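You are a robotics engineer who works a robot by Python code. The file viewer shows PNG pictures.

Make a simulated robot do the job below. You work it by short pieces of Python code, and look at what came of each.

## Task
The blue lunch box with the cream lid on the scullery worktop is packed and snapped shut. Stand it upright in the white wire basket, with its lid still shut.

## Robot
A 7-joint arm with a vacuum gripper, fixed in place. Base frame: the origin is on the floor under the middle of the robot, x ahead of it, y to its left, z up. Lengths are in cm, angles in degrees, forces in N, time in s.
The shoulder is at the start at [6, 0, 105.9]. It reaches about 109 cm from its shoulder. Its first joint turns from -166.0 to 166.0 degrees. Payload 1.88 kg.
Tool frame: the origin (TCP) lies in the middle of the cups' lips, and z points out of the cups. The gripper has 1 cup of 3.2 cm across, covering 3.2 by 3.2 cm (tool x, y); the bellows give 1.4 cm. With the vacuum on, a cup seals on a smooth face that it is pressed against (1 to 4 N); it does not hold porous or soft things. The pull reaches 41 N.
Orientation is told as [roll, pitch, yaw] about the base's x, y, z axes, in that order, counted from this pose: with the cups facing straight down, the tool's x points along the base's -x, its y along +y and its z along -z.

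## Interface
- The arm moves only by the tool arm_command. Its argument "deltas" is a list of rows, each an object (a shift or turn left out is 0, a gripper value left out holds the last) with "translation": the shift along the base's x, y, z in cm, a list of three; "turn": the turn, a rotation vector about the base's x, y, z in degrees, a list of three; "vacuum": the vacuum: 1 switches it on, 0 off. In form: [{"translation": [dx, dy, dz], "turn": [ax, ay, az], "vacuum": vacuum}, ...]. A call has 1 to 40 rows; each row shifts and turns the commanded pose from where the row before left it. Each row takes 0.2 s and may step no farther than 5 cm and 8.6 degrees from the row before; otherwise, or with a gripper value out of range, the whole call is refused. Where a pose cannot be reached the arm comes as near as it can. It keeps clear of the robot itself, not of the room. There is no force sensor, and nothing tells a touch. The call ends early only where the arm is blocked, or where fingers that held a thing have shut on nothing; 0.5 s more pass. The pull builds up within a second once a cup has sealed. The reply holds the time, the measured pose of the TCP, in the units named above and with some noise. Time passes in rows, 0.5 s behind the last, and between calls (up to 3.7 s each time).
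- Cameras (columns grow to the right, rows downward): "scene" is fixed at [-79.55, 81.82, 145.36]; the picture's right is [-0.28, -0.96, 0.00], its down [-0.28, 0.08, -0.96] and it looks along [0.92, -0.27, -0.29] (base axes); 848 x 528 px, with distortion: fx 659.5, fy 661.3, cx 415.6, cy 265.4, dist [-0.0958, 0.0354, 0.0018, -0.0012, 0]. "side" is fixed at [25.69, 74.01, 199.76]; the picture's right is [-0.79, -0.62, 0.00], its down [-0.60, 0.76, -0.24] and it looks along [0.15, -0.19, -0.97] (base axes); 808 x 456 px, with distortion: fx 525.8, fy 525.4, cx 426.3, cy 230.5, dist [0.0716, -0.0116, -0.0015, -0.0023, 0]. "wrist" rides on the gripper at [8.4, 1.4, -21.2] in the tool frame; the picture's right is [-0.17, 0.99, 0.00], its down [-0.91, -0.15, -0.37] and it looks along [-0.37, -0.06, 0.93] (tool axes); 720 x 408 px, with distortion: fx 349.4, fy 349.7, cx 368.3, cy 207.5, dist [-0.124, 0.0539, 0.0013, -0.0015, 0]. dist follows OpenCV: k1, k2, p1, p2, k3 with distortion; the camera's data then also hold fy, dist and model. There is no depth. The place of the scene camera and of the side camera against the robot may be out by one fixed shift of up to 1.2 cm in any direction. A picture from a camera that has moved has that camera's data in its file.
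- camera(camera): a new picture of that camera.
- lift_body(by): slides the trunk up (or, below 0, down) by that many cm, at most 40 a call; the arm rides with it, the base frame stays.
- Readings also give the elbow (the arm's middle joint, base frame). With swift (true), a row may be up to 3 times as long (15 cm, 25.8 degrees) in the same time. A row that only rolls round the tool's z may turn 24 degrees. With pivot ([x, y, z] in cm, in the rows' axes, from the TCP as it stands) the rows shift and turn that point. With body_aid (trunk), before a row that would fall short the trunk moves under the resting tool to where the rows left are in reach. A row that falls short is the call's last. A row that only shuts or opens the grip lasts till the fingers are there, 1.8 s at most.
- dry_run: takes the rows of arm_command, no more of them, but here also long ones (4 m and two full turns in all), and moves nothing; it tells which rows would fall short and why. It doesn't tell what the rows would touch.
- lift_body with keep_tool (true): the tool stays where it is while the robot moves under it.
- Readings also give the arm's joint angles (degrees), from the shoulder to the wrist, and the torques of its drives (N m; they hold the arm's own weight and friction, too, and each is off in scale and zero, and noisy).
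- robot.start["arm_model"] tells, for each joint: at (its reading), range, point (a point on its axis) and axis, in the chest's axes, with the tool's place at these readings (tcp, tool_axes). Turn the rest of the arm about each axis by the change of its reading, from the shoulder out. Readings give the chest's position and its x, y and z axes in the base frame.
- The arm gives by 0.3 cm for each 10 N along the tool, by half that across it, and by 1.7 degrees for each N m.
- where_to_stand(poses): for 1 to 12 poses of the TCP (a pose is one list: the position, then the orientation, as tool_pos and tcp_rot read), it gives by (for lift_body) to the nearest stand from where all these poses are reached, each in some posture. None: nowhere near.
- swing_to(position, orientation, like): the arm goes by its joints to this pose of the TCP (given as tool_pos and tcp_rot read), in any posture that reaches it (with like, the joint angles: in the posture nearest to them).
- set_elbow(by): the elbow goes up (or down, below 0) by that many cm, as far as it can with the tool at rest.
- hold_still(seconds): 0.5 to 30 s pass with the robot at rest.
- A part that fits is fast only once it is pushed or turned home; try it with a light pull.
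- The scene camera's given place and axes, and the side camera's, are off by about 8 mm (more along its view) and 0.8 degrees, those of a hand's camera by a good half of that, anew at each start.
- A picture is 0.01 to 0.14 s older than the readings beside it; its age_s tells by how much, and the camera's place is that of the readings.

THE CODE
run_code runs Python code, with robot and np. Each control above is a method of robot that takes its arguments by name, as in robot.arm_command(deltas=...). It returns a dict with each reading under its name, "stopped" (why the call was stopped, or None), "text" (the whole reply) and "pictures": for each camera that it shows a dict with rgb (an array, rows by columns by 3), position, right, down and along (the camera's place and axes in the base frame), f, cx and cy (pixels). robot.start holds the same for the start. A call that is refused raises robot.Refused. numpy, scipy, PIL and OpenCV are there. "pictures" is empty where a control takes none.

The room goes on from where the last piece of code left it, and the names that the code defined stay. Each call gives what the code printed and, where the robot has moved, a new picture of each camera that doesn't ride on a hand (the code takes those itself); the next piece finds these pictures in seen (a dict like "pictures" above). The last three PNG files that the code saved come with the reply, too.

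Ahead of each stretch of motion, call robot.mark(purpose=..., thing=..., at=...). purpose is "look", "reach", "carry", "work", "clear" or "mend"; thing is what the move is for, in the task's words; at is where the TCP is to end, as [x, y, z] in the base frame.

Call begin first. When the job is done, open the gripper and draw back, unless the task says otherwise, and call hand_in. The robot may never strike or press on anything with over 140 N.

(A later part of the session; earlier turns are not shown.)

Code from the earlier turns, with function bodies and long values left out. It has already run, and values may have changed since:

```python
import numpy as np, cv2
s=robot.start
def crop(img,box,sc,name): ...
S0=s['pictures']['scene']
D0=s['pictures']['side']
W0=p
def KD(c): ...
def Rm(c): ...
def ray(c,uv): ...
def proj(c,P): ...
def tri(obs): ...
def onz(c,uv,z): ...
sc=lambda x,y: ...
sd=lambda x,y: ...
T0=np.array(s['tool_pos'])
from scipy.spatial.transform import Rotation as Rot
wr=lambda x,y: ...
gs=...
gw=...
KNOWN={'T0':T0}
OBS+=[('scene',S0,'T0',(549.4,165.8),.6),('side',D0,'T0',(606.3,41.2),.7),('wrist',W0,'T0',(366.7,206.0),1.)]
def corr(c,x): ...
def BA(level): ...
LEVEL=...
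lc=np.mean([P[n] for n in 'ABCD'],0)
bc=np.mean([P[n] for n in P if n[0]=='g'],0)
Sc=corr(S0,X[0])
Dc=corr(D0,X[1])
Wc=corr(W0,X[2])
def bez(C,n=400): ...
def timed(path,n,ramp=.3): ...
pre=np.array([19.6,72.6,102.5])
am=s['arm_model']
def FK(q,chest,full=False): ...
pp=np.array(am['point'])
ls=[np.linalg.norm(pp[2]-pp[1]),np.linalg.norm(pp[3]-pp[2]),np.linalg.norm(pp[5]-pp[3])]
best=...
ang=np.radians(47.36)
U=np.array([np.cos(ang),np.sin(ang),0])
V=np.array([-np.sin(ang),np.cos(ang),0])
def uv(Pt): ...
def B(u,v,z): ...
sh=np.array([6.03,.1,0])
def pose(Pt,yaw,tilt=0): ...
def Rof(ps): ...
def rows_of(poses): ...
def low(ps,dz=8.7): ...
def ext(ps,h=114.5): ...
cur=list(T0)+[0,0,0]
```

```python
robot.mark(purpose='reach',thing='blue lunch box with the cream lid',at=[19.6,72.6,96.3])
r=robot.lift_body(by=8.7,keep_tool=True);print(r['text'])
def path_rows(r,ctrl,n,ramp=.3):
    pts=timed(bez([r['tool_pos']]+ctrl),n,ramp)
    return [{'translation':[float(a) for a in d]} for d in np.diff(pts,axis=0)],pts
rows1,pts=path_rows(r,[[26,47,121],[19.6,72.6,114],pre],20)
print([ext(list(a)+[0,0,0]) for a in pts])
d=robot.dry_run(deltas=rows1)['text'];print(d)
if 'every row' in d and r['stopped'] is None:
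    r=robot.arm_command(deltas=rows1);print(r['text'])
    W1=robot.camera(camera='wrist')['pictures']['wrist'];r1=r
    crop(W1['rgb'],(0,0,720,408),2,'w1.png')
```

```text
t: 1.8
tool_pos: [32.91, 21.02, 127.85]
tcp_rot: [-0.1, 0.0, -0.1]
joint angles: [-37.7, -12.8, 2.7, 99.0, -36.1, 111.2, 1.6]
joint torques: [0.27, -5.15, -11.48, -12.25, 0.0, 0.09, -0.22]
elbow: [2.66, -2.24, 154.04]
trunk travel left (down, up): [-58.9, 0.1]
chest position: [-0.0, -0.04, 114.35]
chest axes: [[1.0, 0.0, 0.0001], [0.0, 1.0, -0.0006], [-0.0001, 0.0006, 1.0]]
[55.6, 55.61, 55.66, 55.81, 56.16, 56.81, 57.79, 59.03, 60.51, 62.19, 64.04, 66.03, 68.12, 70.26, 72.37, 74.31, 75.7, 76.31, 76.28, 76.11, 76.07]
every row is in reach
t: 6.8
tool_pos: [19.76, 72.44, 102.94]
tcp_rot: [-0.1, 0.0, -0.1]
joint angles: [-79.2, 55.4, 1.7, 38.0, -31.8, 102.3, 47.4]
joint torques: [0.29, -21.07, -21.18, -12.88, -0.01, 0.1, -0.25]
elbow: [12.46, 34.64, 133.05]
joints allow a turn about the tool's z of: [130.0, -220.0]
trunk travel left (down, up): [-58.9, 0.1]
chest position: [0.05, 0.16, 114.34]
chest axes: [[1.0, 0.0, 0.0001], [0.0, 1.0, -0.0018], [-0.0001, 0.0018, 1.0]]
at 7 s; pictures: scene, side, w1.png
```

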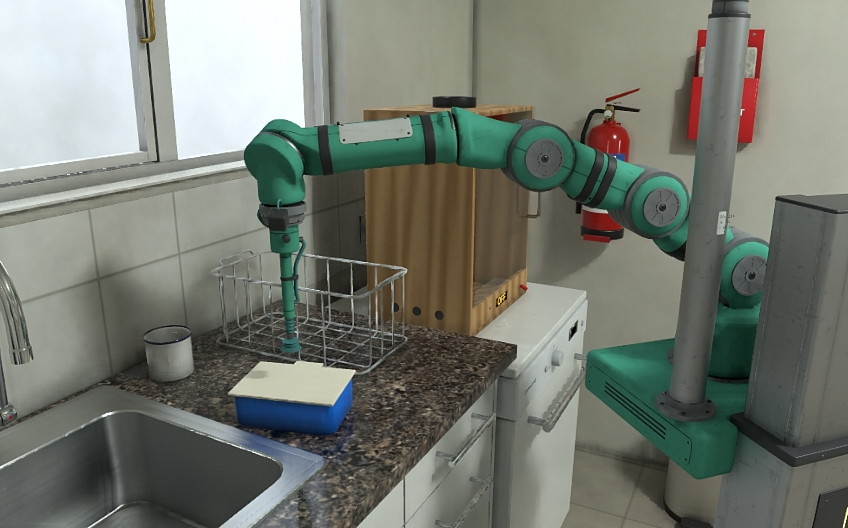

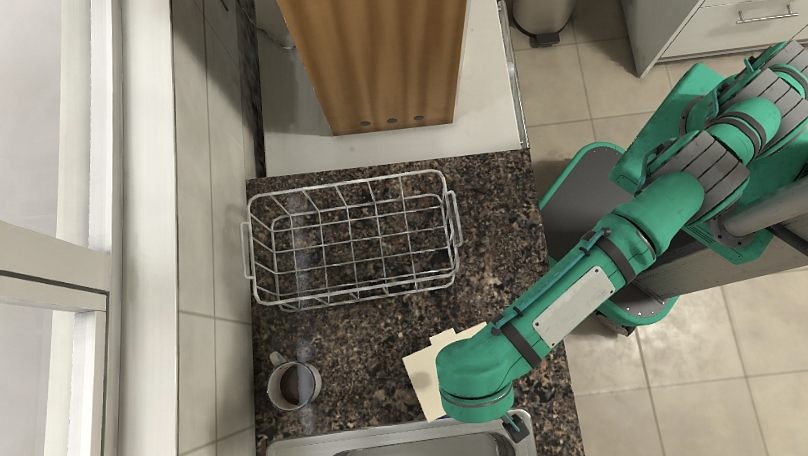

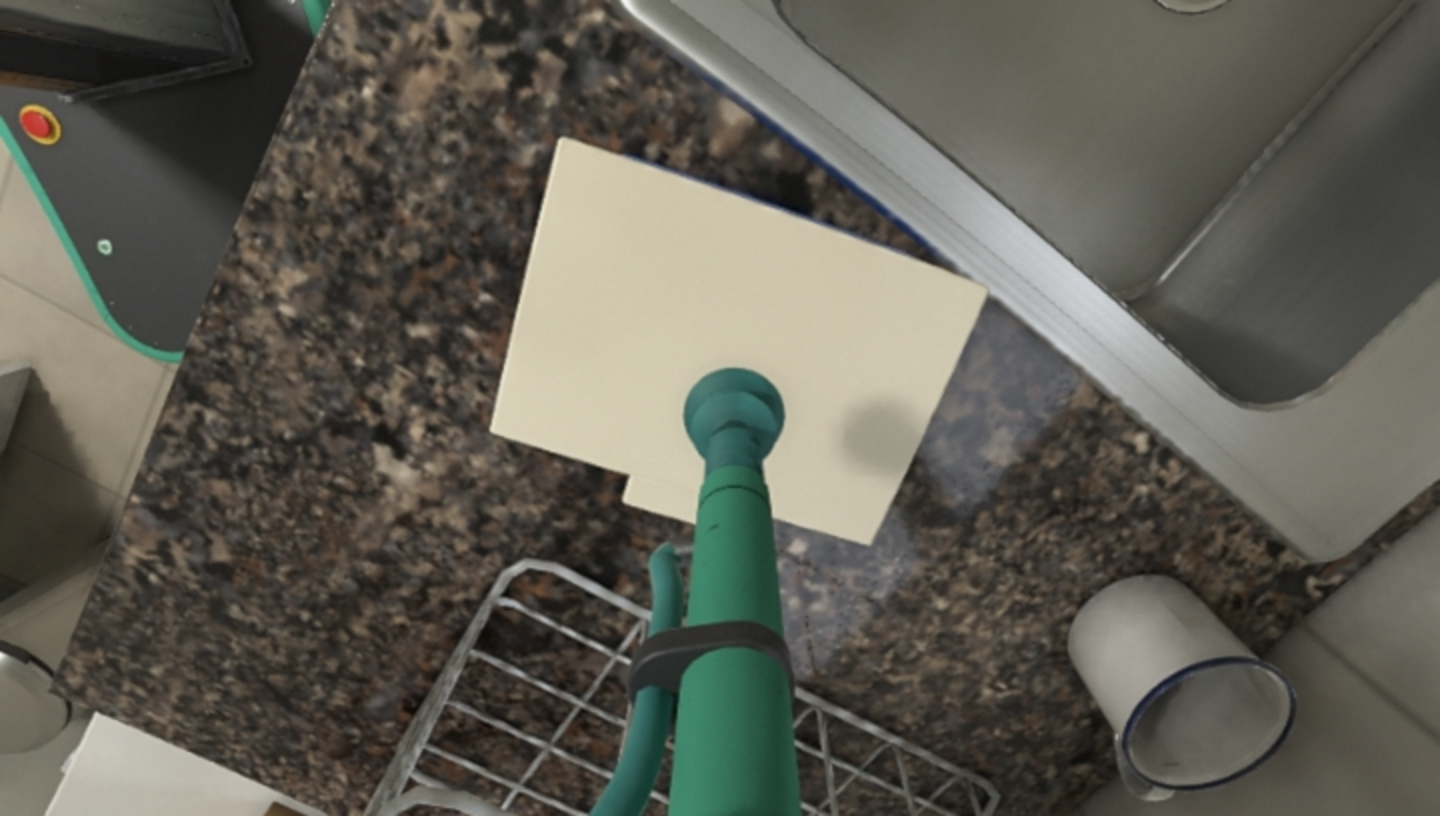

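```python
S1=seen['scene'];D1=seen['side']
h=lambda x,y:(x/2-.5,y/2-.5)
OBS+=[('wrist',W1,n,h(*a),.7) for n,a in {'C':(562,139),'D':(988,290),'A':(870,546),'B':(490,431),'t2':(622,502),'g53':(615,657),'g52':(581,704),'g51':(550,747),'g50':(519,787)}.items()]
OBS+=[('wrist',W1,'k2',h(49,692),1.5)]
print(W1['position'],r1['tool_pos'],proj(Sc,r1['tool_pos']))
crop(S1['rgb'],(220,320,370,445),8,'a.png')
X,P,SG,so=BA(LEVEL)
print(X,np.sqrt(np.mean(so.fun**2)))
for n in list('ABCD')+['f3','g50','g53','k2']: print(n,P[n],SG[n])
print(np.mean([P[n] for n in 'ABCD'],0),np.mean([P[n] for n in P if n[0]=='g'],0))
```

```text
[ 11.27  73.81 123.96] [19.76, 72.44, 102.94] [[292.26 345.77]]
[[ 0.23 -0.15  0.98 -0.35 -0.51 -0.34]
 [-0.25  0.32  0.58  0.08 -0.13  0.02]
 [ 0.03  0.11  0.17 -0.09 -0.44 -0.21]] 0.3694754677294516
A [29.25 77.04 97.17] [0.16 0.09 0.25]
B [20.98 61.88 97.16] [0.13 0.1  0.25]
C [10.31 67.75 97.16] [0.11 0.09 0.25]
D [18.46 82.81 97.17] [0.13 0.09 0.26]
f3 [ 58.06  60.07 106.44] [0.22 0.16 0.25]
g50 [47.78 53.28 91.7 ] [0.18 0.13 0.23]
g53 [38.01 62.36 91.71] [0.16 0.13 0.24]
k2 [35.65 25.01 91.05] [0.23 0.25 0.27]
[19.75 72.37 97.16] [50.95 66.63 91.68]
at 7 s; pictures: a.png
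```

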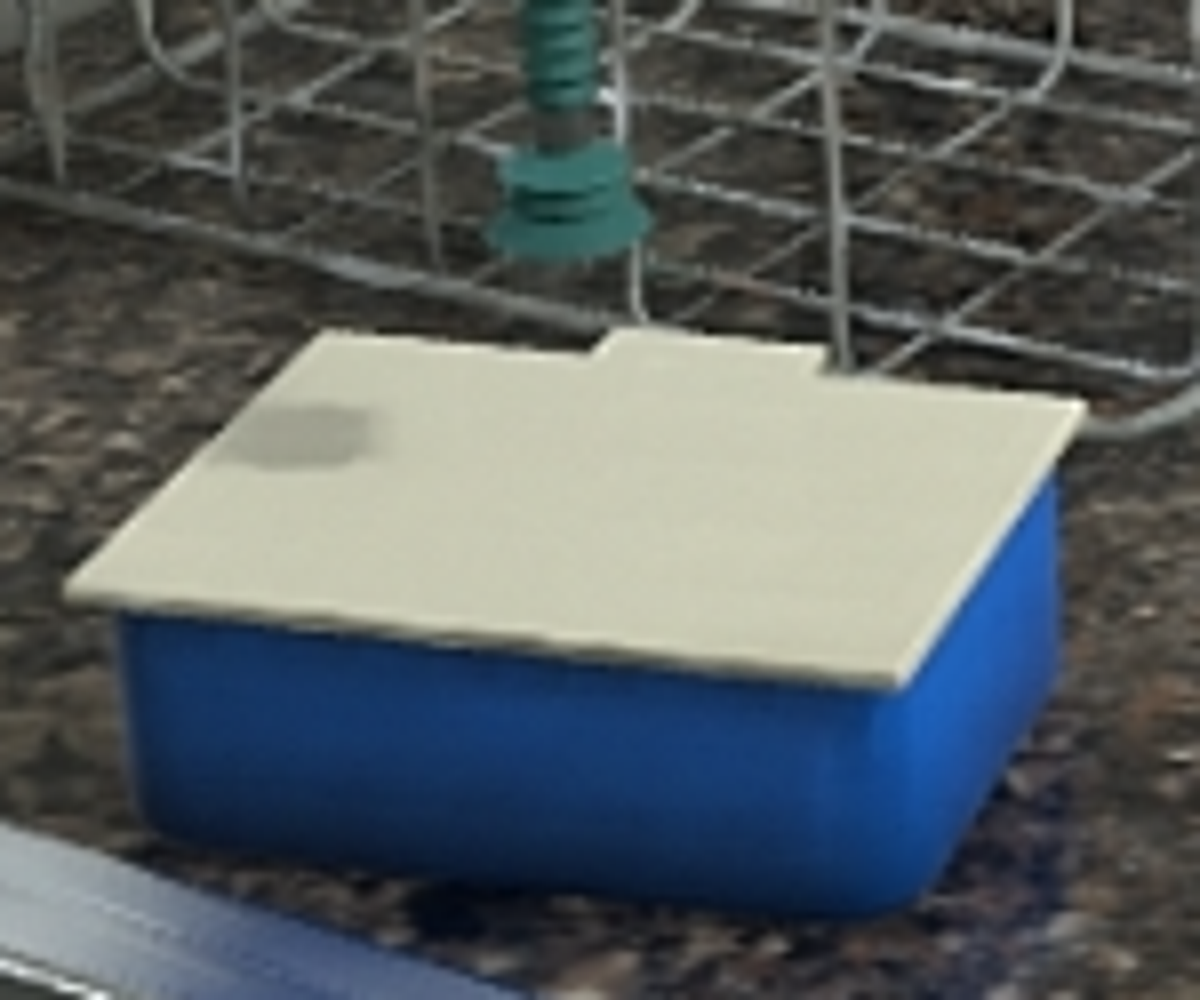

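```python
rr=robot.camera(camera='wrist');print(rr['text'])
print(rr['pictures']['wrist']['position'])
T1=(np.array(r1['tool_pos'])+(W1['position']+[8.41,-1.35,-21.2])+(rr['pictures']['wrist']['position']+[8.41,-1.35,-21.2]))/3
print(T1)
KNOWN['T1']=T1
OBS+=[('scene',S1,'T1',(290.75,348.5),.6)]
X,P,SG,so=BA(LEVEL)
print(X,np.sqrt(np.mean(so.fun**2)))
for n in list('ABCD')+['f3','g50','g53','k2']: print(n,P[n],SG[n])
lc=np.mean([P[n] for n in 'ABCD'],0);bc=np.mean([P[n] for n in P if n[0]=='g'],0);print(lc,bc)
v=P['A']-P['B']+P['D']-P['C'];print(np.degrees(np.arctan2(v[1],v[0])))
v=sum(P[f'g1{j}']-P[f'g5{j}'] for j in range(4));print(np.degrees(np.arctan2(v[1],v[0])))
Sc=corr(S0,X[0]);Dc=corr(D0,X[1]);Wc=corr(W0,X[2])
```

```text
taken
[ 11.27  73.81 123.96]
[ 19.71  72.45 102.82]
[[ 0.19 -0.07  0.95 -0.37 -0.53 -0.3 ]
 [-0.26  0.34  0.6   0.07 -0.13  0.01]
 [ 0.04  0.1   0.22 -0.08 -0.43 -0.22]] 0.3682863151956604
A [29.28 77.04 97.11] [0.14 0.08 0.15]
B [21.   61.86 97.1 ] [0.12 0.09 0.15]
C [10.33 67.74 97.1 ] [0.1  0.08 0.14]
D [18.48 82.81 97.11] [0.11 0.08 0.15]
f3 [ 58.09  60.06 106.4 ] [0.2  0.15 0.21]
g50 [47.8  53.26 91.65] [0.16 0.12 0.17]
g53 [38.03 62.35 91.66] [0.15 0.11 0.17]
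k2 [35.66 24.98 91.  ] [0.23 0.23 0.24]
[19.77 72.36 97.1 ] [50.97 66.62 91.63]
61.48289202759396
47.36592831548225
at 7 s; pictures: none, as the robot has not moved
```

```python
G=np.array([19.78,72.36,96.5])
robot.mark(purpose='reach',thing='blue lunch box with the cream lid',at=[float(a) for a in G])
pts=timed(bez([T1,G]),8,.45)
rows=[{'translation':[float(a) for a in d]} for d in np.diff(pts,axis=0)]
rows[4]['vacuum']=1
rows+=[{'vacuum':1},{'vacuum':1}]
r=robot.arm_command(deltas=rows);print(r['text']);r2=r
W2=robot.camera(camera='wrist')['pictures']['wrist'];S2=robot.camera(camera='scene')['pictures']['scene']
print(W2['position']+[8.41,-1.35,-21.2])
crop(W2['rgb'],(0,0,720,408),2,'w2.png');crop(S2['rgb'],(220,320,370,445),8,'a.png')
```

```text
t: 8.9
tool_pos: [19.77, 72.29, 97.12]
tcp_rot: [0.0, -0.2, -0.1]
joint angles: [-79.3, 54.6, 6.4, 41.3, -27.8, 92.8, 51.7]
joint torques: [-0.25, 3.78, 9.21, 13.55, 0.54, -0.19, -0.19]
elbow: [12.77, 34.89, 131.94]
joints allow a turn about the tool's z of: [120.0, -220.0]
trunk travel left (down, up): [-58.9, 0.1]
chest position: [-0.1, -0.1, 114.32]
chest axes: [[1.0, 0.0, 0.0006], [0.0, 1.0, 0.0002], [-0.0006, -0.0002, 1.0]]
[19.65 72.35 96.89]
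at 9 s; pictures: scene, side, w2.png, a.png
```

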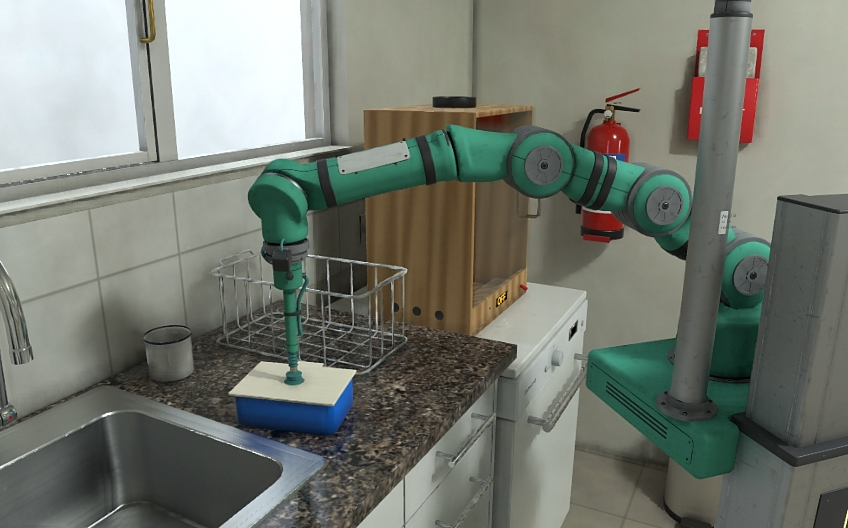

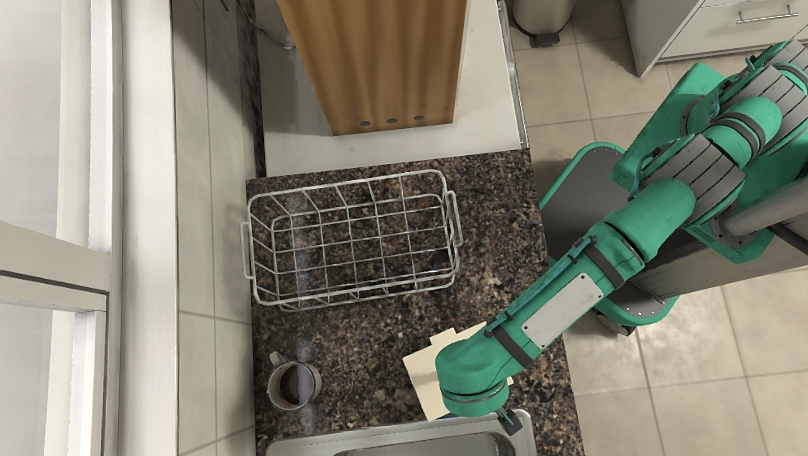

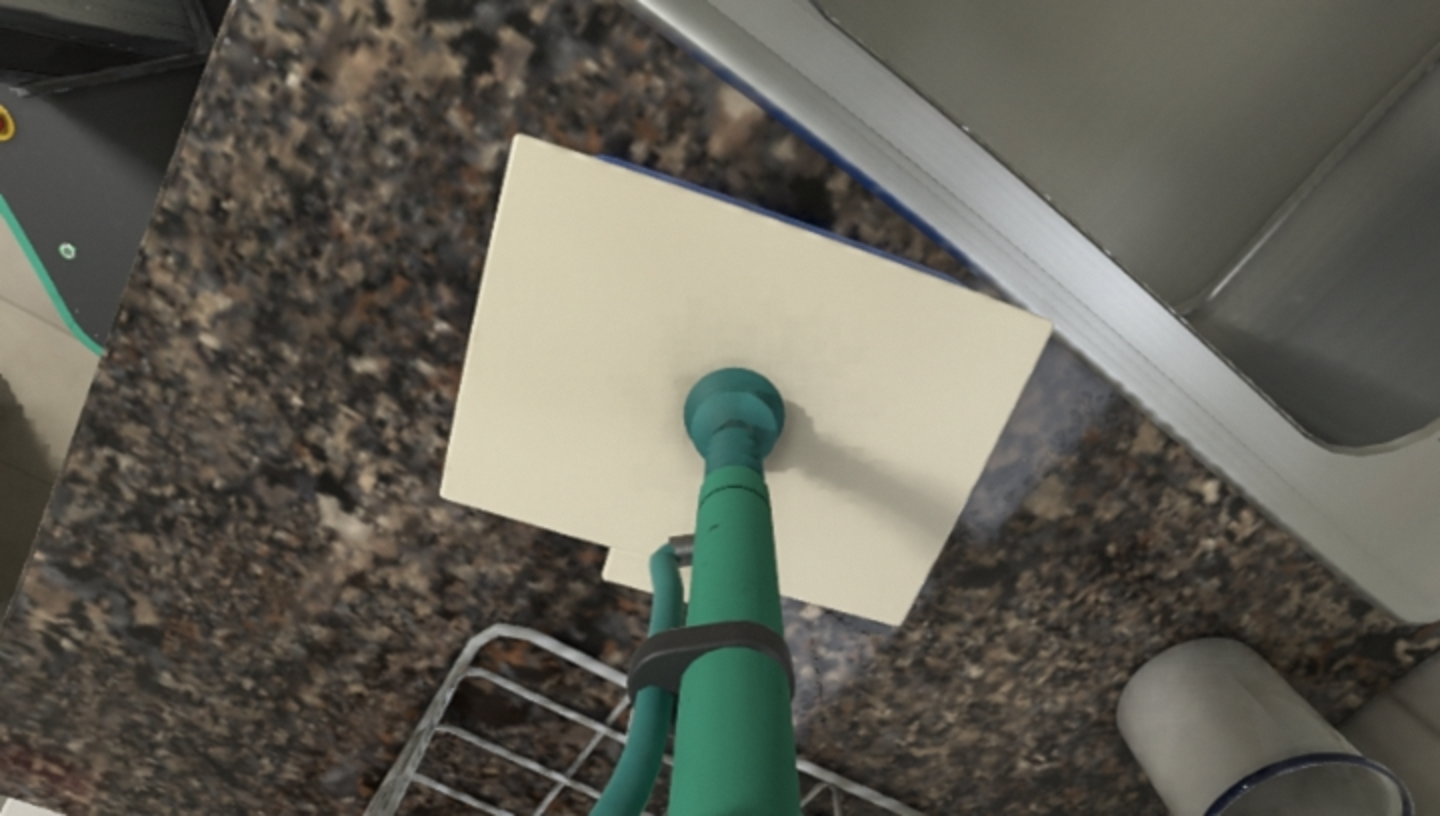

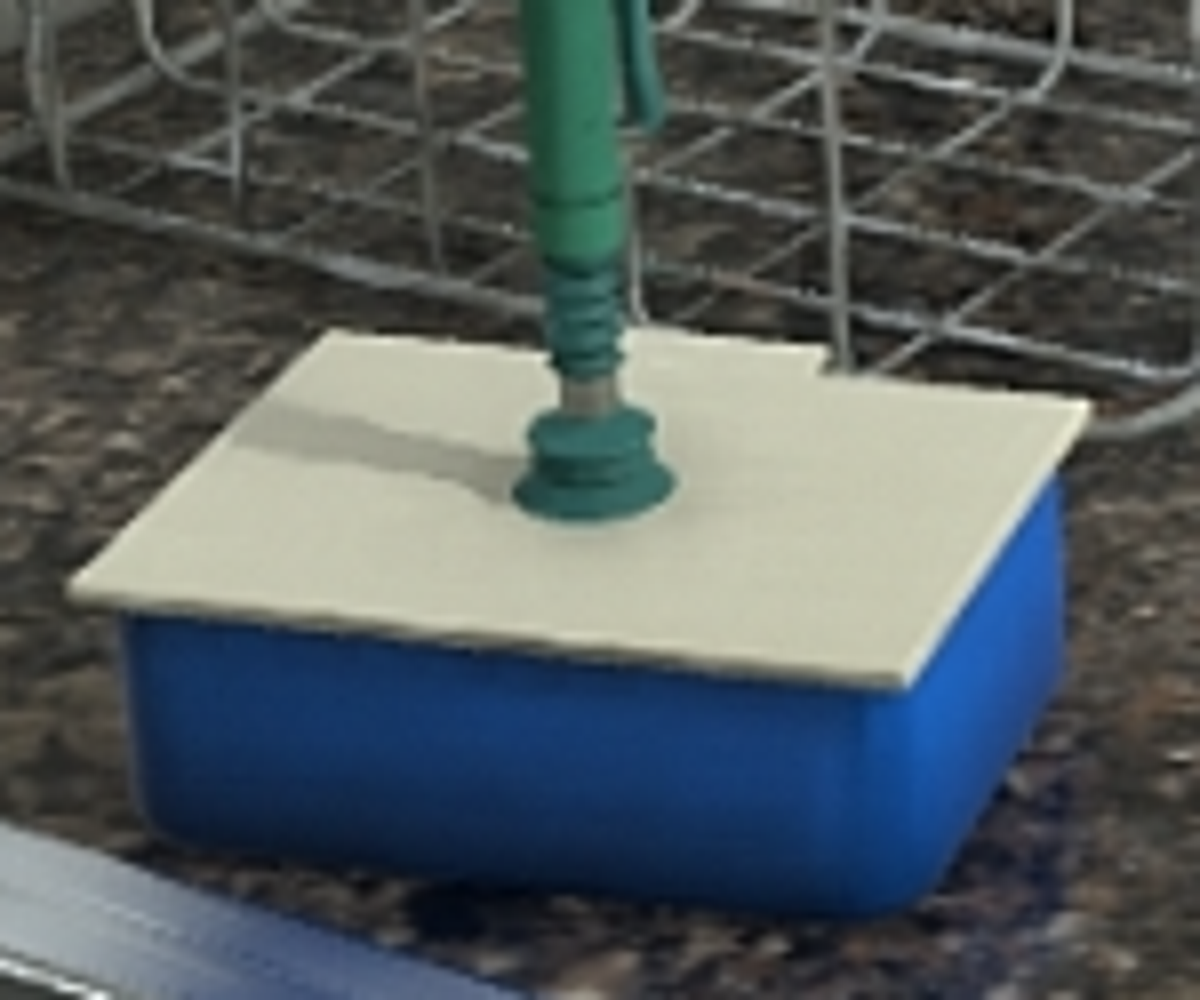

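```python
place=B(-6.5,.6,97.9)
robot.mark(purpose='carry',thing='blue lunch box with the cream lid',at=[float(a) for a in place])
G1=G+[0,0,4.0]
pts=timed(bez([G,G1]),8,.5)
rows=[{'translation':[float(a) for a in d],'vacuum':1} for d in np.diff(pts,axis=0)]
r=robot.arm_command(deltas=rows);print(r['text']);r3=r
W3=robot.camera(camera='wrist')['pictures']['wrist'];S3=robot.camera(camera='scene')['pictures']['scene']
print(W3['position']+[8.41,-1.35,-21.2])
crop(W3['rgb'],(0,0,720,408),2,'w2.png');crop(S3['rgb'],(220,310,370,445),8,'a.png')
```

```text
t: 11.5
tool_pos: [19.6, 72.33, 100.49]
tcp_rot: [-0.3, -0.1, -0.1]
joint angles: [-79.2, 55.2, 3.6, 39.3, -30.2, 98.6, 49.1]
joint torques: [0.47, 0.07, 3.44, 8.63, 0.23, 0.0, -0.26]
elbow: [12.63, 34.49, 132.41]
joints allow a turn about the tool's z of: [120.0, -220.0]
trunk travel left (down, up): [-58.9, 0.1]
chest position: [-0.17, 0.06, 114.25]
chest axes: [[1.0, 0.0, 0.0005], [0.0, 1.0, -0.0004], [-0.0005, 0.0004, 1.0]]
[ 19.68  72.6  100.32]
at 11 s; pictures: scene, side, w2.png, a.png
```

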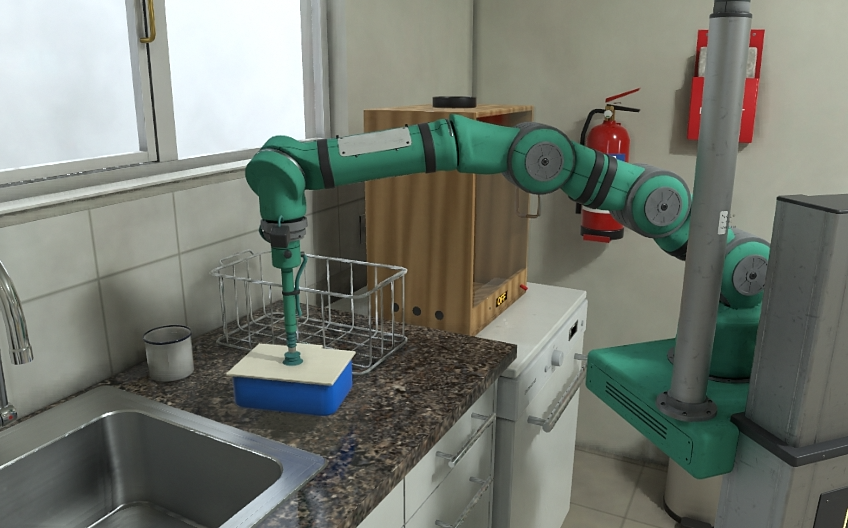

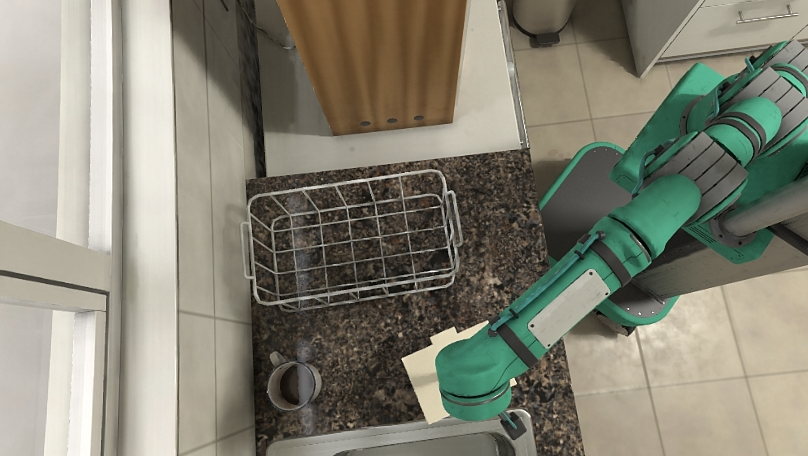

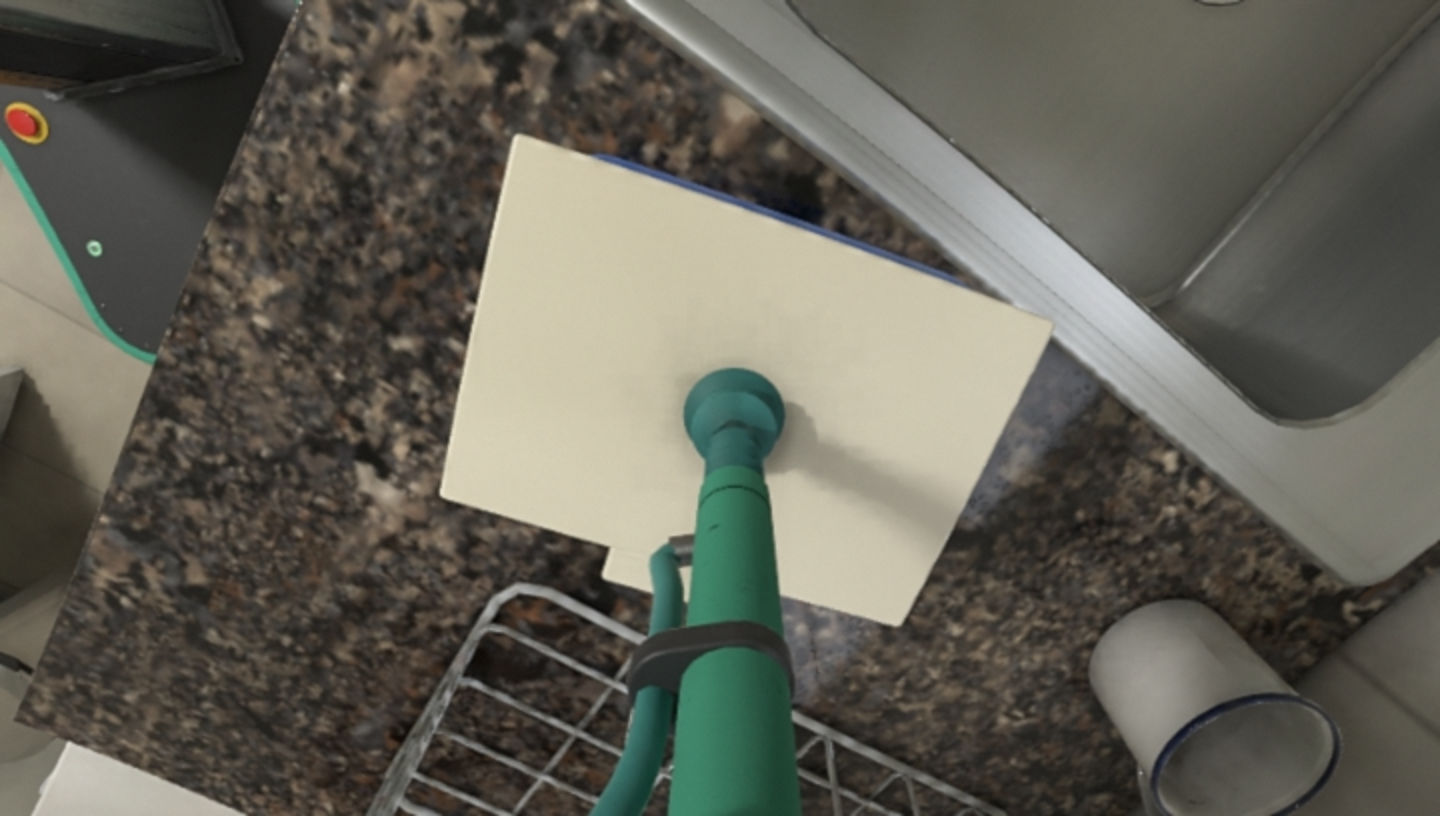

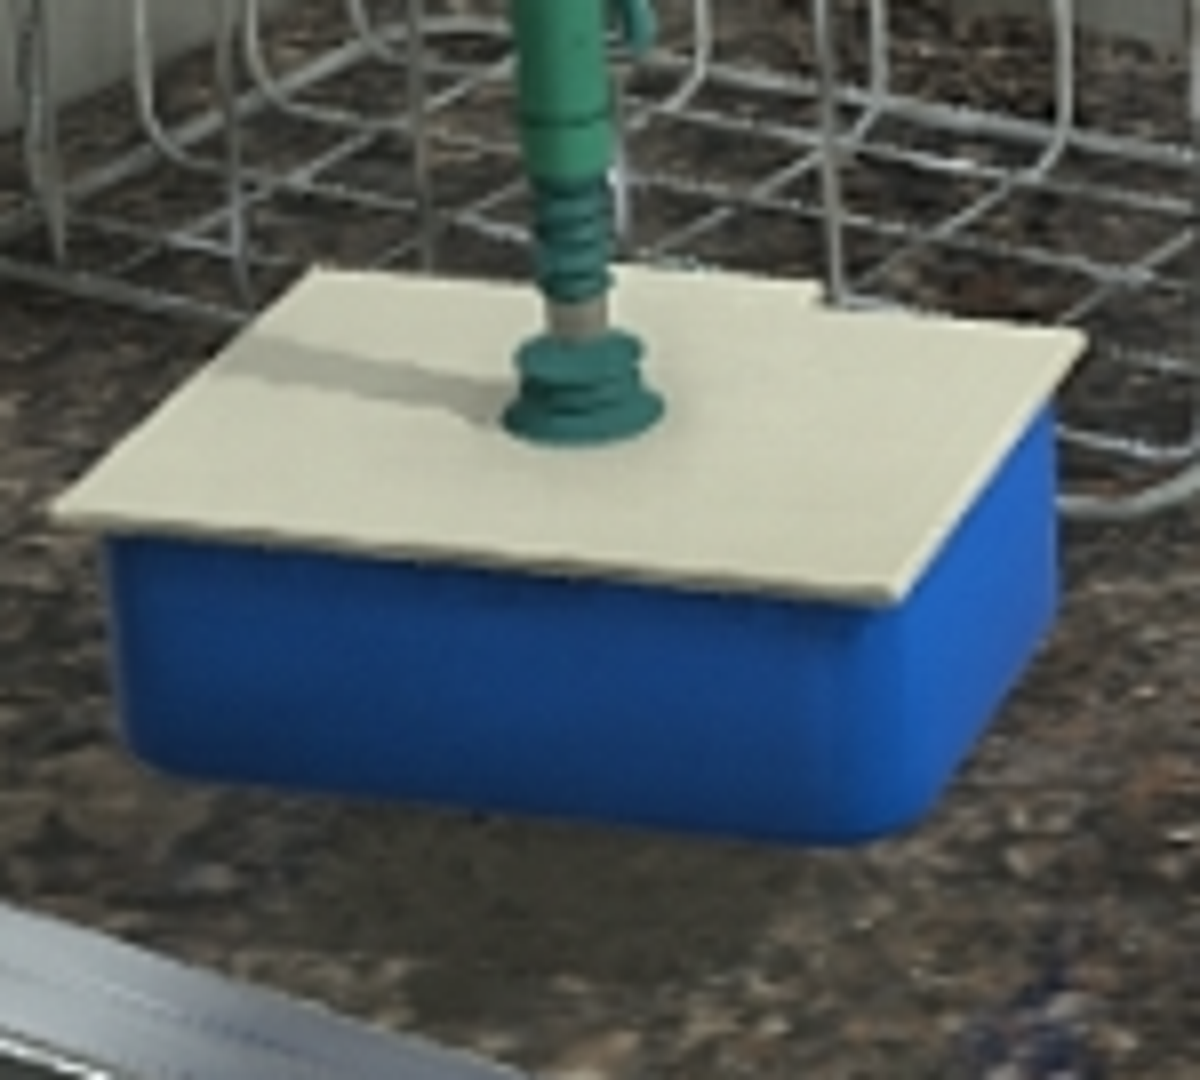

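```python
print('far handle',tri([(Sc,sc(243,100)),(Dc,sd(46,295))]),tri([(Sc,sc(103,157)),(Dc,sd(65,508))]))
print('rim',[uv(onz(Dc,sd(*a),106.4)) for a in [(857,130),(908,440),(78,250),(100,550),(422,141),(480,564),(240,602),(740,522)]])
print('rim w',[uv(onz(Wc,wr(*a),106.4)) for a in [(380,725),(690,365),(650,1050),(900,415)]])
W3c=corr(W3,X[2]);cs=[onz(W3c,h(*a),100.4) for a in [(900,627),(441,496),(517,135),(1054,324)]];print(cs,np.mean(cs,0))
v=cs[0]-cs[1]+cs[3]-cs[2];boxang=np.degrees(np.arctan2(v[1],v[0]));print(boxang)
wire=[]
for z in np.arange(93,106.5,.67):
    wire+=[B(u,v,z) for u in np.arange(-20,16.2,.5) for v in(-9.8,10.25)]+[B(u,v,z) for v in np.arange(-9.8,10.3,.5) for u in(-19.8,16.1)]
wire+=[B(u,v,108.2) for v in np.arange(-4.5,5.1,.5) for u in(-21.1,17.1)]
wire=np.array(wire)
def clear(ps):
    R=Rof(ps)*Rot.from_euler('z',61.5,degrees=True);q=R.inv().apply(wire-np.array(ps[:3]))
    def db(lo,hi): return np.linalg.norm(np.maximum(np.maximum(np.array(lo)-q,q-np.array(hi)),0),axis=1).min()
    return round(float(min(db([-8.7,-6.2,-6.3],[8.7,6.2,0]),db([-2.5,-7.8,-.5],[2.5,0,0]))-.3),1)
over=B(-9.4,.7,113.6)
ctrl=[G1,G1+[0,-.3,9],B(-19,24,117.5),B(-13.5,15,116.3),B(-10.4,3,116.6),over]
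N=26
pts=timed(bez(ctrl),N,.35)
sl=np.r_[0,np.cumsum(np.linalg.norm(np.diff(pts,axis=0),axis=1))];sl/=sl[-1]
sm=lambda x:(lambda y:y*y*(3-2*y))(np.clip(x,0,1))
YAW=47.37-61.45
poses=[pose(a,YAW*sm(f/.9)) for a,f in zip(pts,sl)]
for a in poses: print(np.round(a,1),uv(np.array(a[:3])),ext(a,114.35),clear(a))
rows2=rows_of(poses);print(robot.dry_run(deltas=rows2)['text'])
```

```text
far handle (array([ 66.01,  76.15, 107.55]), [0.11, 0.11]) (array([ 58.88,  82.49, 107.45]), [0.09, 0.09])
rim [array([-19.9,  -7. ]), array([-19.69,   7.76]), array([15.9 , -6.91]), array([16.09,  6.87]), array([ 0.01, -9.65]), array([-0.13, 10.19]), array([10.34, 10.14]), array([-11.7,  10.2])]
rim w [array([-19.66,  -6.69]), array([-19.55,   7.46]), array([-0.99, -9.75]), array([-12.63,  10.28])]
[array([ 29.29,  77.19, 100.4 ]), array([ 21.01,  61.99, 100.4 ]), array([ 10.22,  67.87, 100.4 ]), array([ 18.43,  82.99, 100.4 ])] [ 19.74  72.51 100.4 ]
61.46888486746313
[ 19.8  72.4 100.5   0.    0.    0. ] [-16.9   26.84] 75.44 8.1
[ 19.8  72.4 100.6   0.    0.   -0. ] [-16.91  26.84] 75.45 8.1
[ 19.8  72.3 100.8   0.    0.   -0. ] [-16.91  26.83] 75.5 8.1
[ 19.8  72.3 101.4   0.    0.   -0. ] [-16.93  26.81] 75.6 8.1
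[ 19.8  72.3 102.3   0.    0.   -0.1] [-16.97  26.75] 75.76 8.0
[ 19.8  72.1 103.5   0.    0.   -0.3] [-17.03  26.64] 75.96 7.9
[ 19.9  71.9 105.    0.    0.   -0.7] [-17.11  26.42] 76.19 7.7
[ 20.2  71.6 106.8   0.    0.   -1.3] [-17.18  26.03] 76.44 7.3
[ 20.6  71.2 108.6   0.    0.   -2.1] [-17.2   25.39] 76.69 6.9
[ 21.4  70.6 110.4   0.    0.   -3.2] [-17.12  24.43] 76.91 6.7
[ 22.5  69.9 112.1   0.    0.   -4.3] [-16.88  23.13] 77.07 5.7
[ 24.   69.1 113.4   0.    0.   -5.6] [-16.49  21.55] 77.18 4.2
[ 25.6  68.3 114.3   0.    0.   -6.9] [-15.96  19.78] 77.24 2.9
[ 27.4  67.4 115.    0.    0.   -8.2] [-15.35  17.9 ] 77.27 2.2
[ 29.3  66.6 115.5   0.    0.   -9.5] [-14.7   15.97] 77.28 2.5
[ 31.2  65.8 115.7   0.    0.  -10.7] [-14.01  14.02] 77.28 2.4
[ 33.1  65.  115.9   0.    0.  -11.7] [-13.32  12.05] 77.29 1.2
[ 35.   64.2 115.9   0.    0.  -12.7] [-12.62  10.08] 77.3 1.1
[ 36.9  63.3 115.8   0.    0.  -13.4] [-11.94   8.13] 77.32 1.1
[ 38.7  62.5 115.6   0.    0.  -13.8] [-11.31   6.27] 77.34 1.3
[ 40.3  61.8 115.3   0.    0.  -14.1] [-10.74   4.6 ] 77.35 1.5
[ 41.7  61.2 115.    0.    0.  -14.1] [-10.27   3.19] 77.33 1.9
[ 42.7  60.7 114.6   0.    0.  -14.1] [-9.9   2.09] 77.29 1.9
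[ 43.5  60.4 114.2   0.    0.  -14.1] [-9.64  1.33] 77.24 1.8
[ 43.9  60.3 113.8   0.    0.  -14.1] [-9.49  0.91] 77.17 1.7
[ 44.1  60.2 113.6   0.    0.  -14.1] [-9.41  0.73] 77.14 1.6
[ 44.1  60.2 113.6   0.    0.  -14.1] [-9.4  0.7] 77.13 1.6
every row is in reach
at 11 s; pictures: scene, side
```

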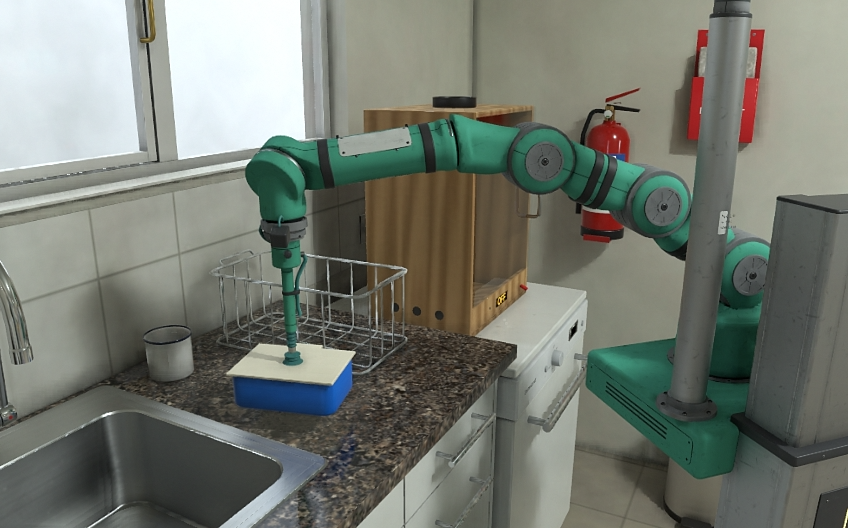

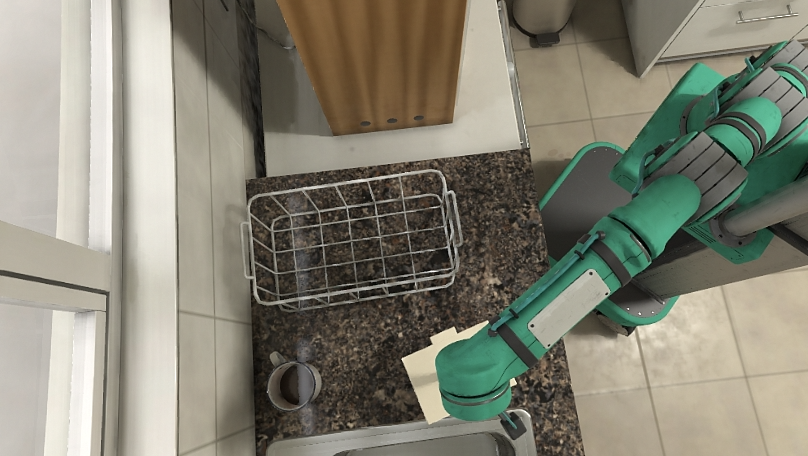

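```python
robot.mark(purpose='carry',thing='blue lunch box with the cream lid',at=[float(a) for a in place])
r=robot.arm_command(deltas=rows2);print(r['text']);r4=r
W4=robot.camera(camera='wrist')['pictures']['wrist'];S4=robot.camera(camera='scene')['pictures']['scene'];D4=robot.camera(camera='side')['pictures']['side']
crop(W4['rgb'],(0,0,720,408),2,'w2.png');crop(S4['rgb'],(200,200,440,400),5,'a.png');crop(D4['rgb'],(230,130,550,350),4,'b.png')
print(uv(np.array(r['tool_pos'])))
```

```text
t: 16.8
tool_pos: [44.14, 60.18, 113.58]
tcp_rot: [0.0, -0.3, -14.0]
joint angles: [-57.7, 53.7, -4.5, 34.9, -40.0, 117.9, 31.8]
joint torques: [0.17, -0.97, 3.96, 9.14, 0.18, -0.07, -0.2]
elbow: [23.74, 28.25, 136.12]
joints allow a turn about the tool's z of: [140.0, -200.0]
trunk travel left (down, up): [-58.9, 0.1]
chest position: [-0.11, -0.03, 114.72]
chest axes: [[1.0, 0.0, 0.0005], [0.0, 1.0, -0.0004], [-0.0005, 0.0004, 1.0]]
[-9.36  0.67]
at 17 s; pictures: scene, side, w2.png, a.png, b.png
```

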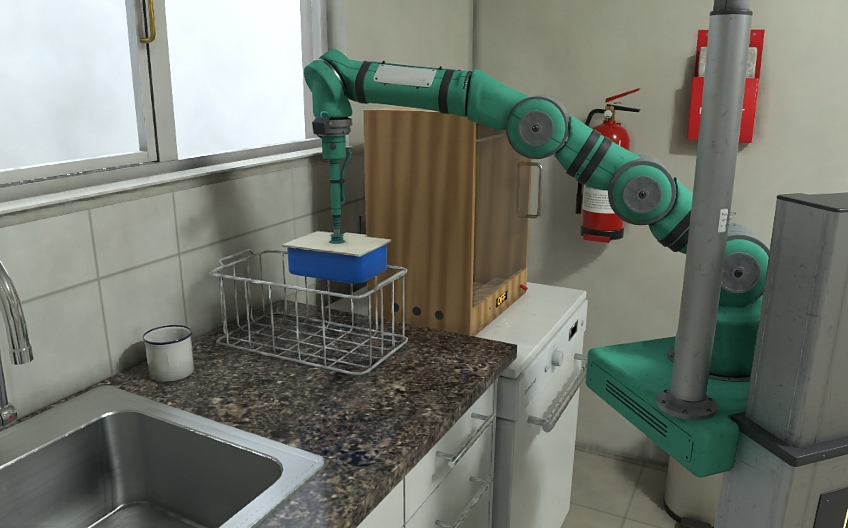

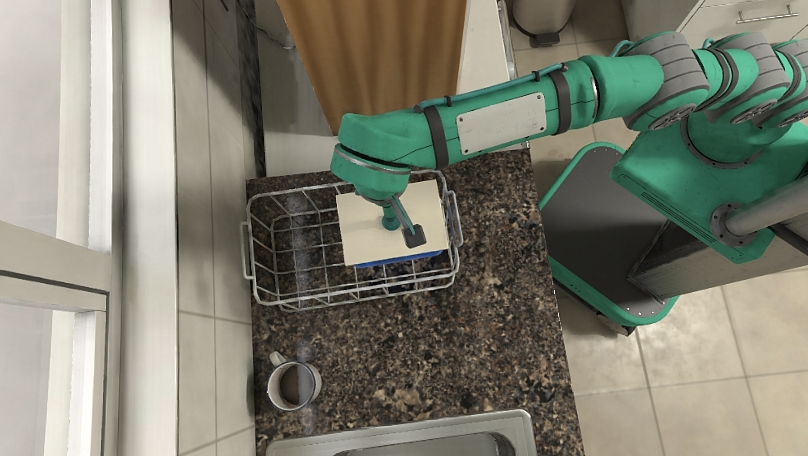

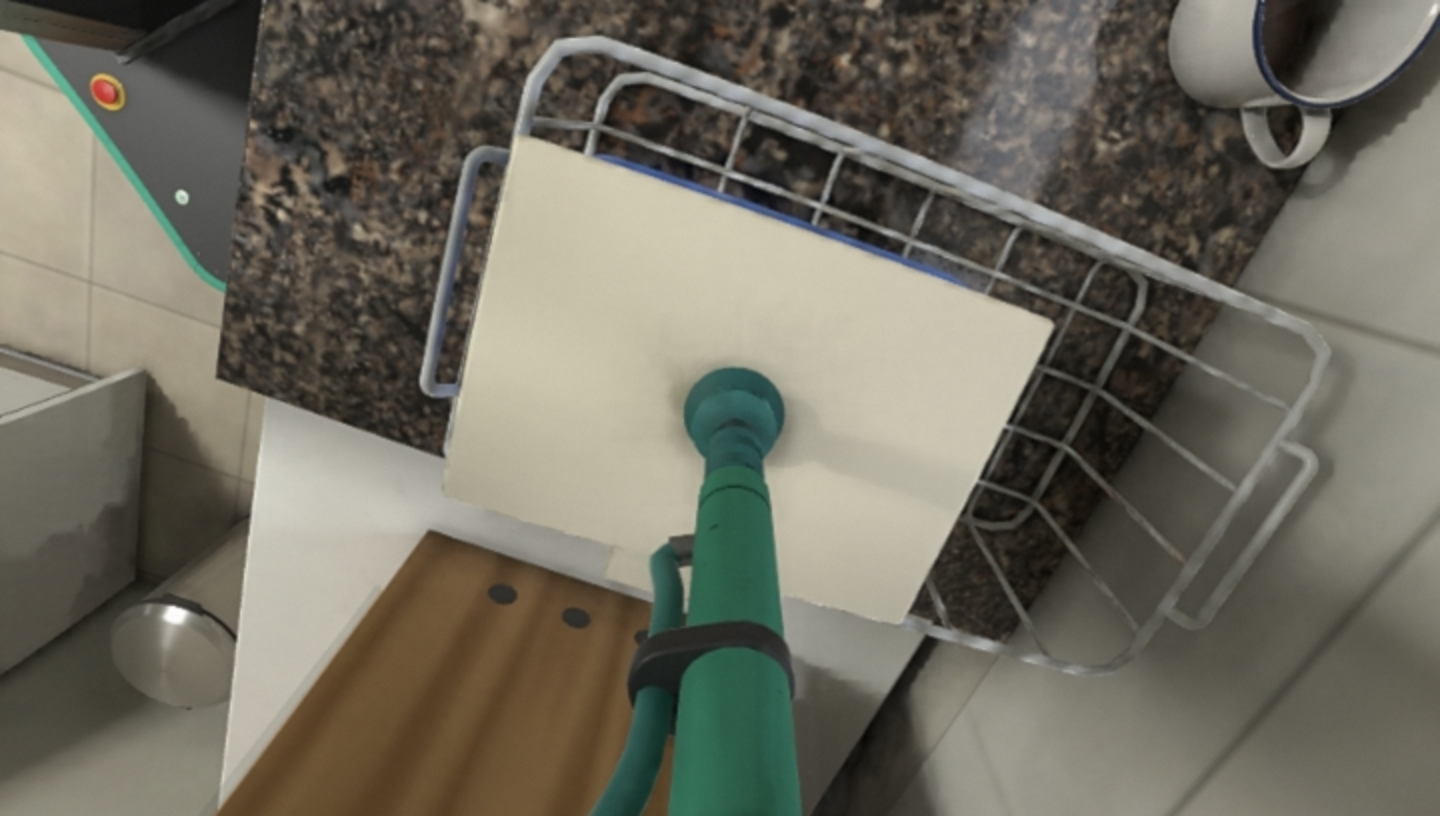

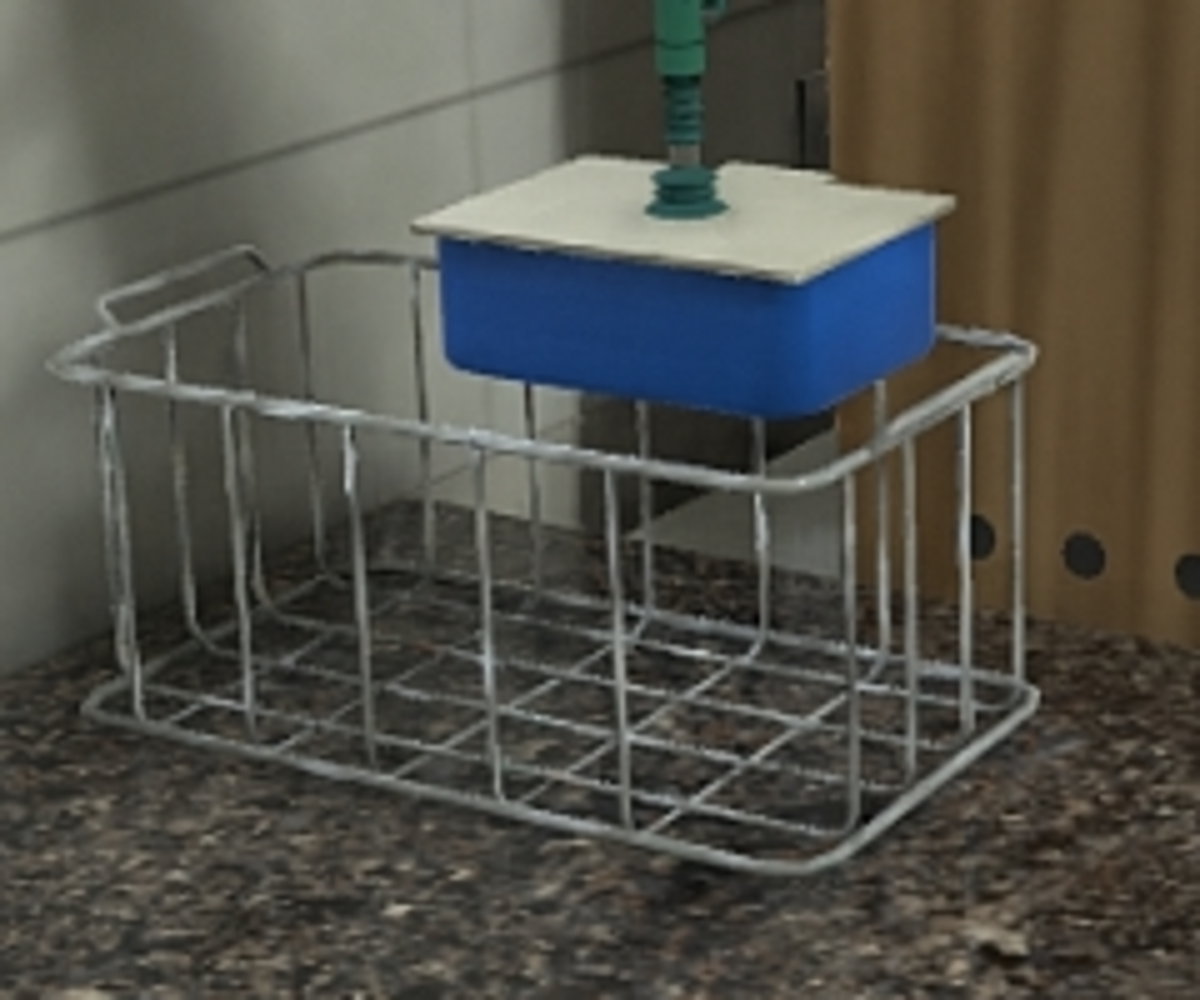

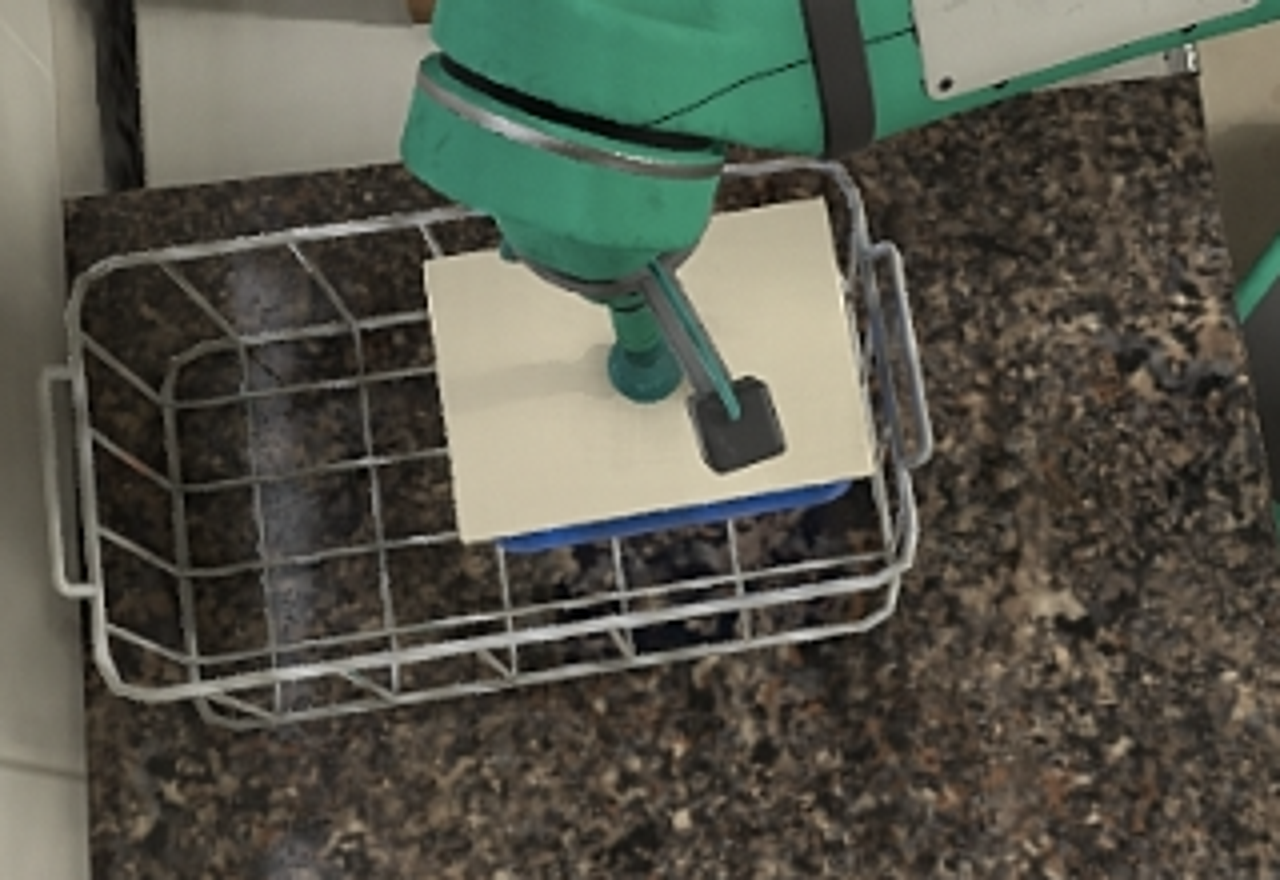

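```python
W4c=corr(W4,X[2])
print('rim',[uv(onz(W4c,h(*a),106.4)) for a in [(526,110),(750,100),(1000,201),(1250,305),(1293,415),(1190,570),(960,637)]])
print('grid',[tri([(W4c,h(*a)),(Dc,sd(*gs[i][3])),(Wc,wr(*gw[i][3]))]) for i,a in {5:(727,172),4:(821,207),3:(912,241),2:(996,273),1:(1073,305)}.items()])
print('k2',tri([(W4c,h(217,378)),(Sc,(517,345)),(W3c,h(17,721))]))
place=B(-6.5,.6,97.7)
pts=timed(bez([over,B(-7.6,.9,109),B(-6.5,.8,105),place]),17,.45)
poses3=[pose(a,YAW) for a in pts]
for a in poses3: print(np.round(a,1),ext(a,114.4),clear(a))
rows3=rows_of(poses3);print(robot.dry_run(deltas=rows3)['text'])
```

```text
rim [array([-19.64,   7.02]), array([-11.77,  10.05]), array([-1.2 ,  9.94]), array([11.34, 10.05]), array([16.52,  6.38]), array([16.58, -2.62]), array([  6.86, -10.01])]
grid [(array([38.15, 62.49, 91.61]), [0.19, 0.14, 0.07]), (array([42.16, 66.94, 91.29]), [0.27, 0.12, 0.16]), (array([46.19, 71.37, 91.34]), [0.31, 0.11, 0.21]), (array([50.21, 75.66, 91.48]), [0.2, 0.07, 0.14]), (array([54.16, 79.93, 91.64]), [0.19, 0.06, 0.14])]
k2 (array([36.05, 24.77, 90.61]), [0.11, 0.07, 0.08])
[ 44.1  60.2 113.6   0.    0.  -14.1] 77.11 1.6
[ 44.1  60.2 113.6   0.    0.  -14.1] 77.11 1.6
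[ 44.2  60.3 113.3   0.    0.  -14.1] 77.1 1.6
[ 44.3  60.4 112.8   0.    0.  -14.1] 77.09 1.7
[ 44.5  60.7 112.    0.    0.  -14.1] 77.07 2.0
[ 44.7  61.  110.9   0.    0.  -14.1] 77.03 2.4
[ 45.   61.3 109.6   0.    0.  -14.1] 76.96 2.8
[ 45.2  61.6 108.1   0.    0.  -14.1] 76.86 2.8
[ 45.5  61.8 106.6   0.    0.  -14.1] 76.7 2.5
[ 45.7  62.  105.    0.    0.  -14.1] 76.51 2.5
[ 45.8  62.1 103.4   0.    0.  -14.1] 76.27 2.4
[ 45.9  62.2 101.9   0.    0.  -14.1] 76.02 2.4
[ 46.   62.2 100.6   0.    0.  -14.1] 75.78 2.4
[ 46.1  62.3  99.4   0.    0.  -14.1] 75.57 2.3
[ 46.1  62.3  98.6   0.    0.  -14.1] 75.41 2.3
[ 46.1  62.2  98.    0.    0.  -14.1] 75.31 2.3
[ 46.1  62.2  97.8   0.    0.  -14.1] 75.26 2.3
[ 46.1  62.2  97.7   0.    0.  -14.1] 75.25 2.3
every row is in reach
at 17 s; pictures: scene, side
```

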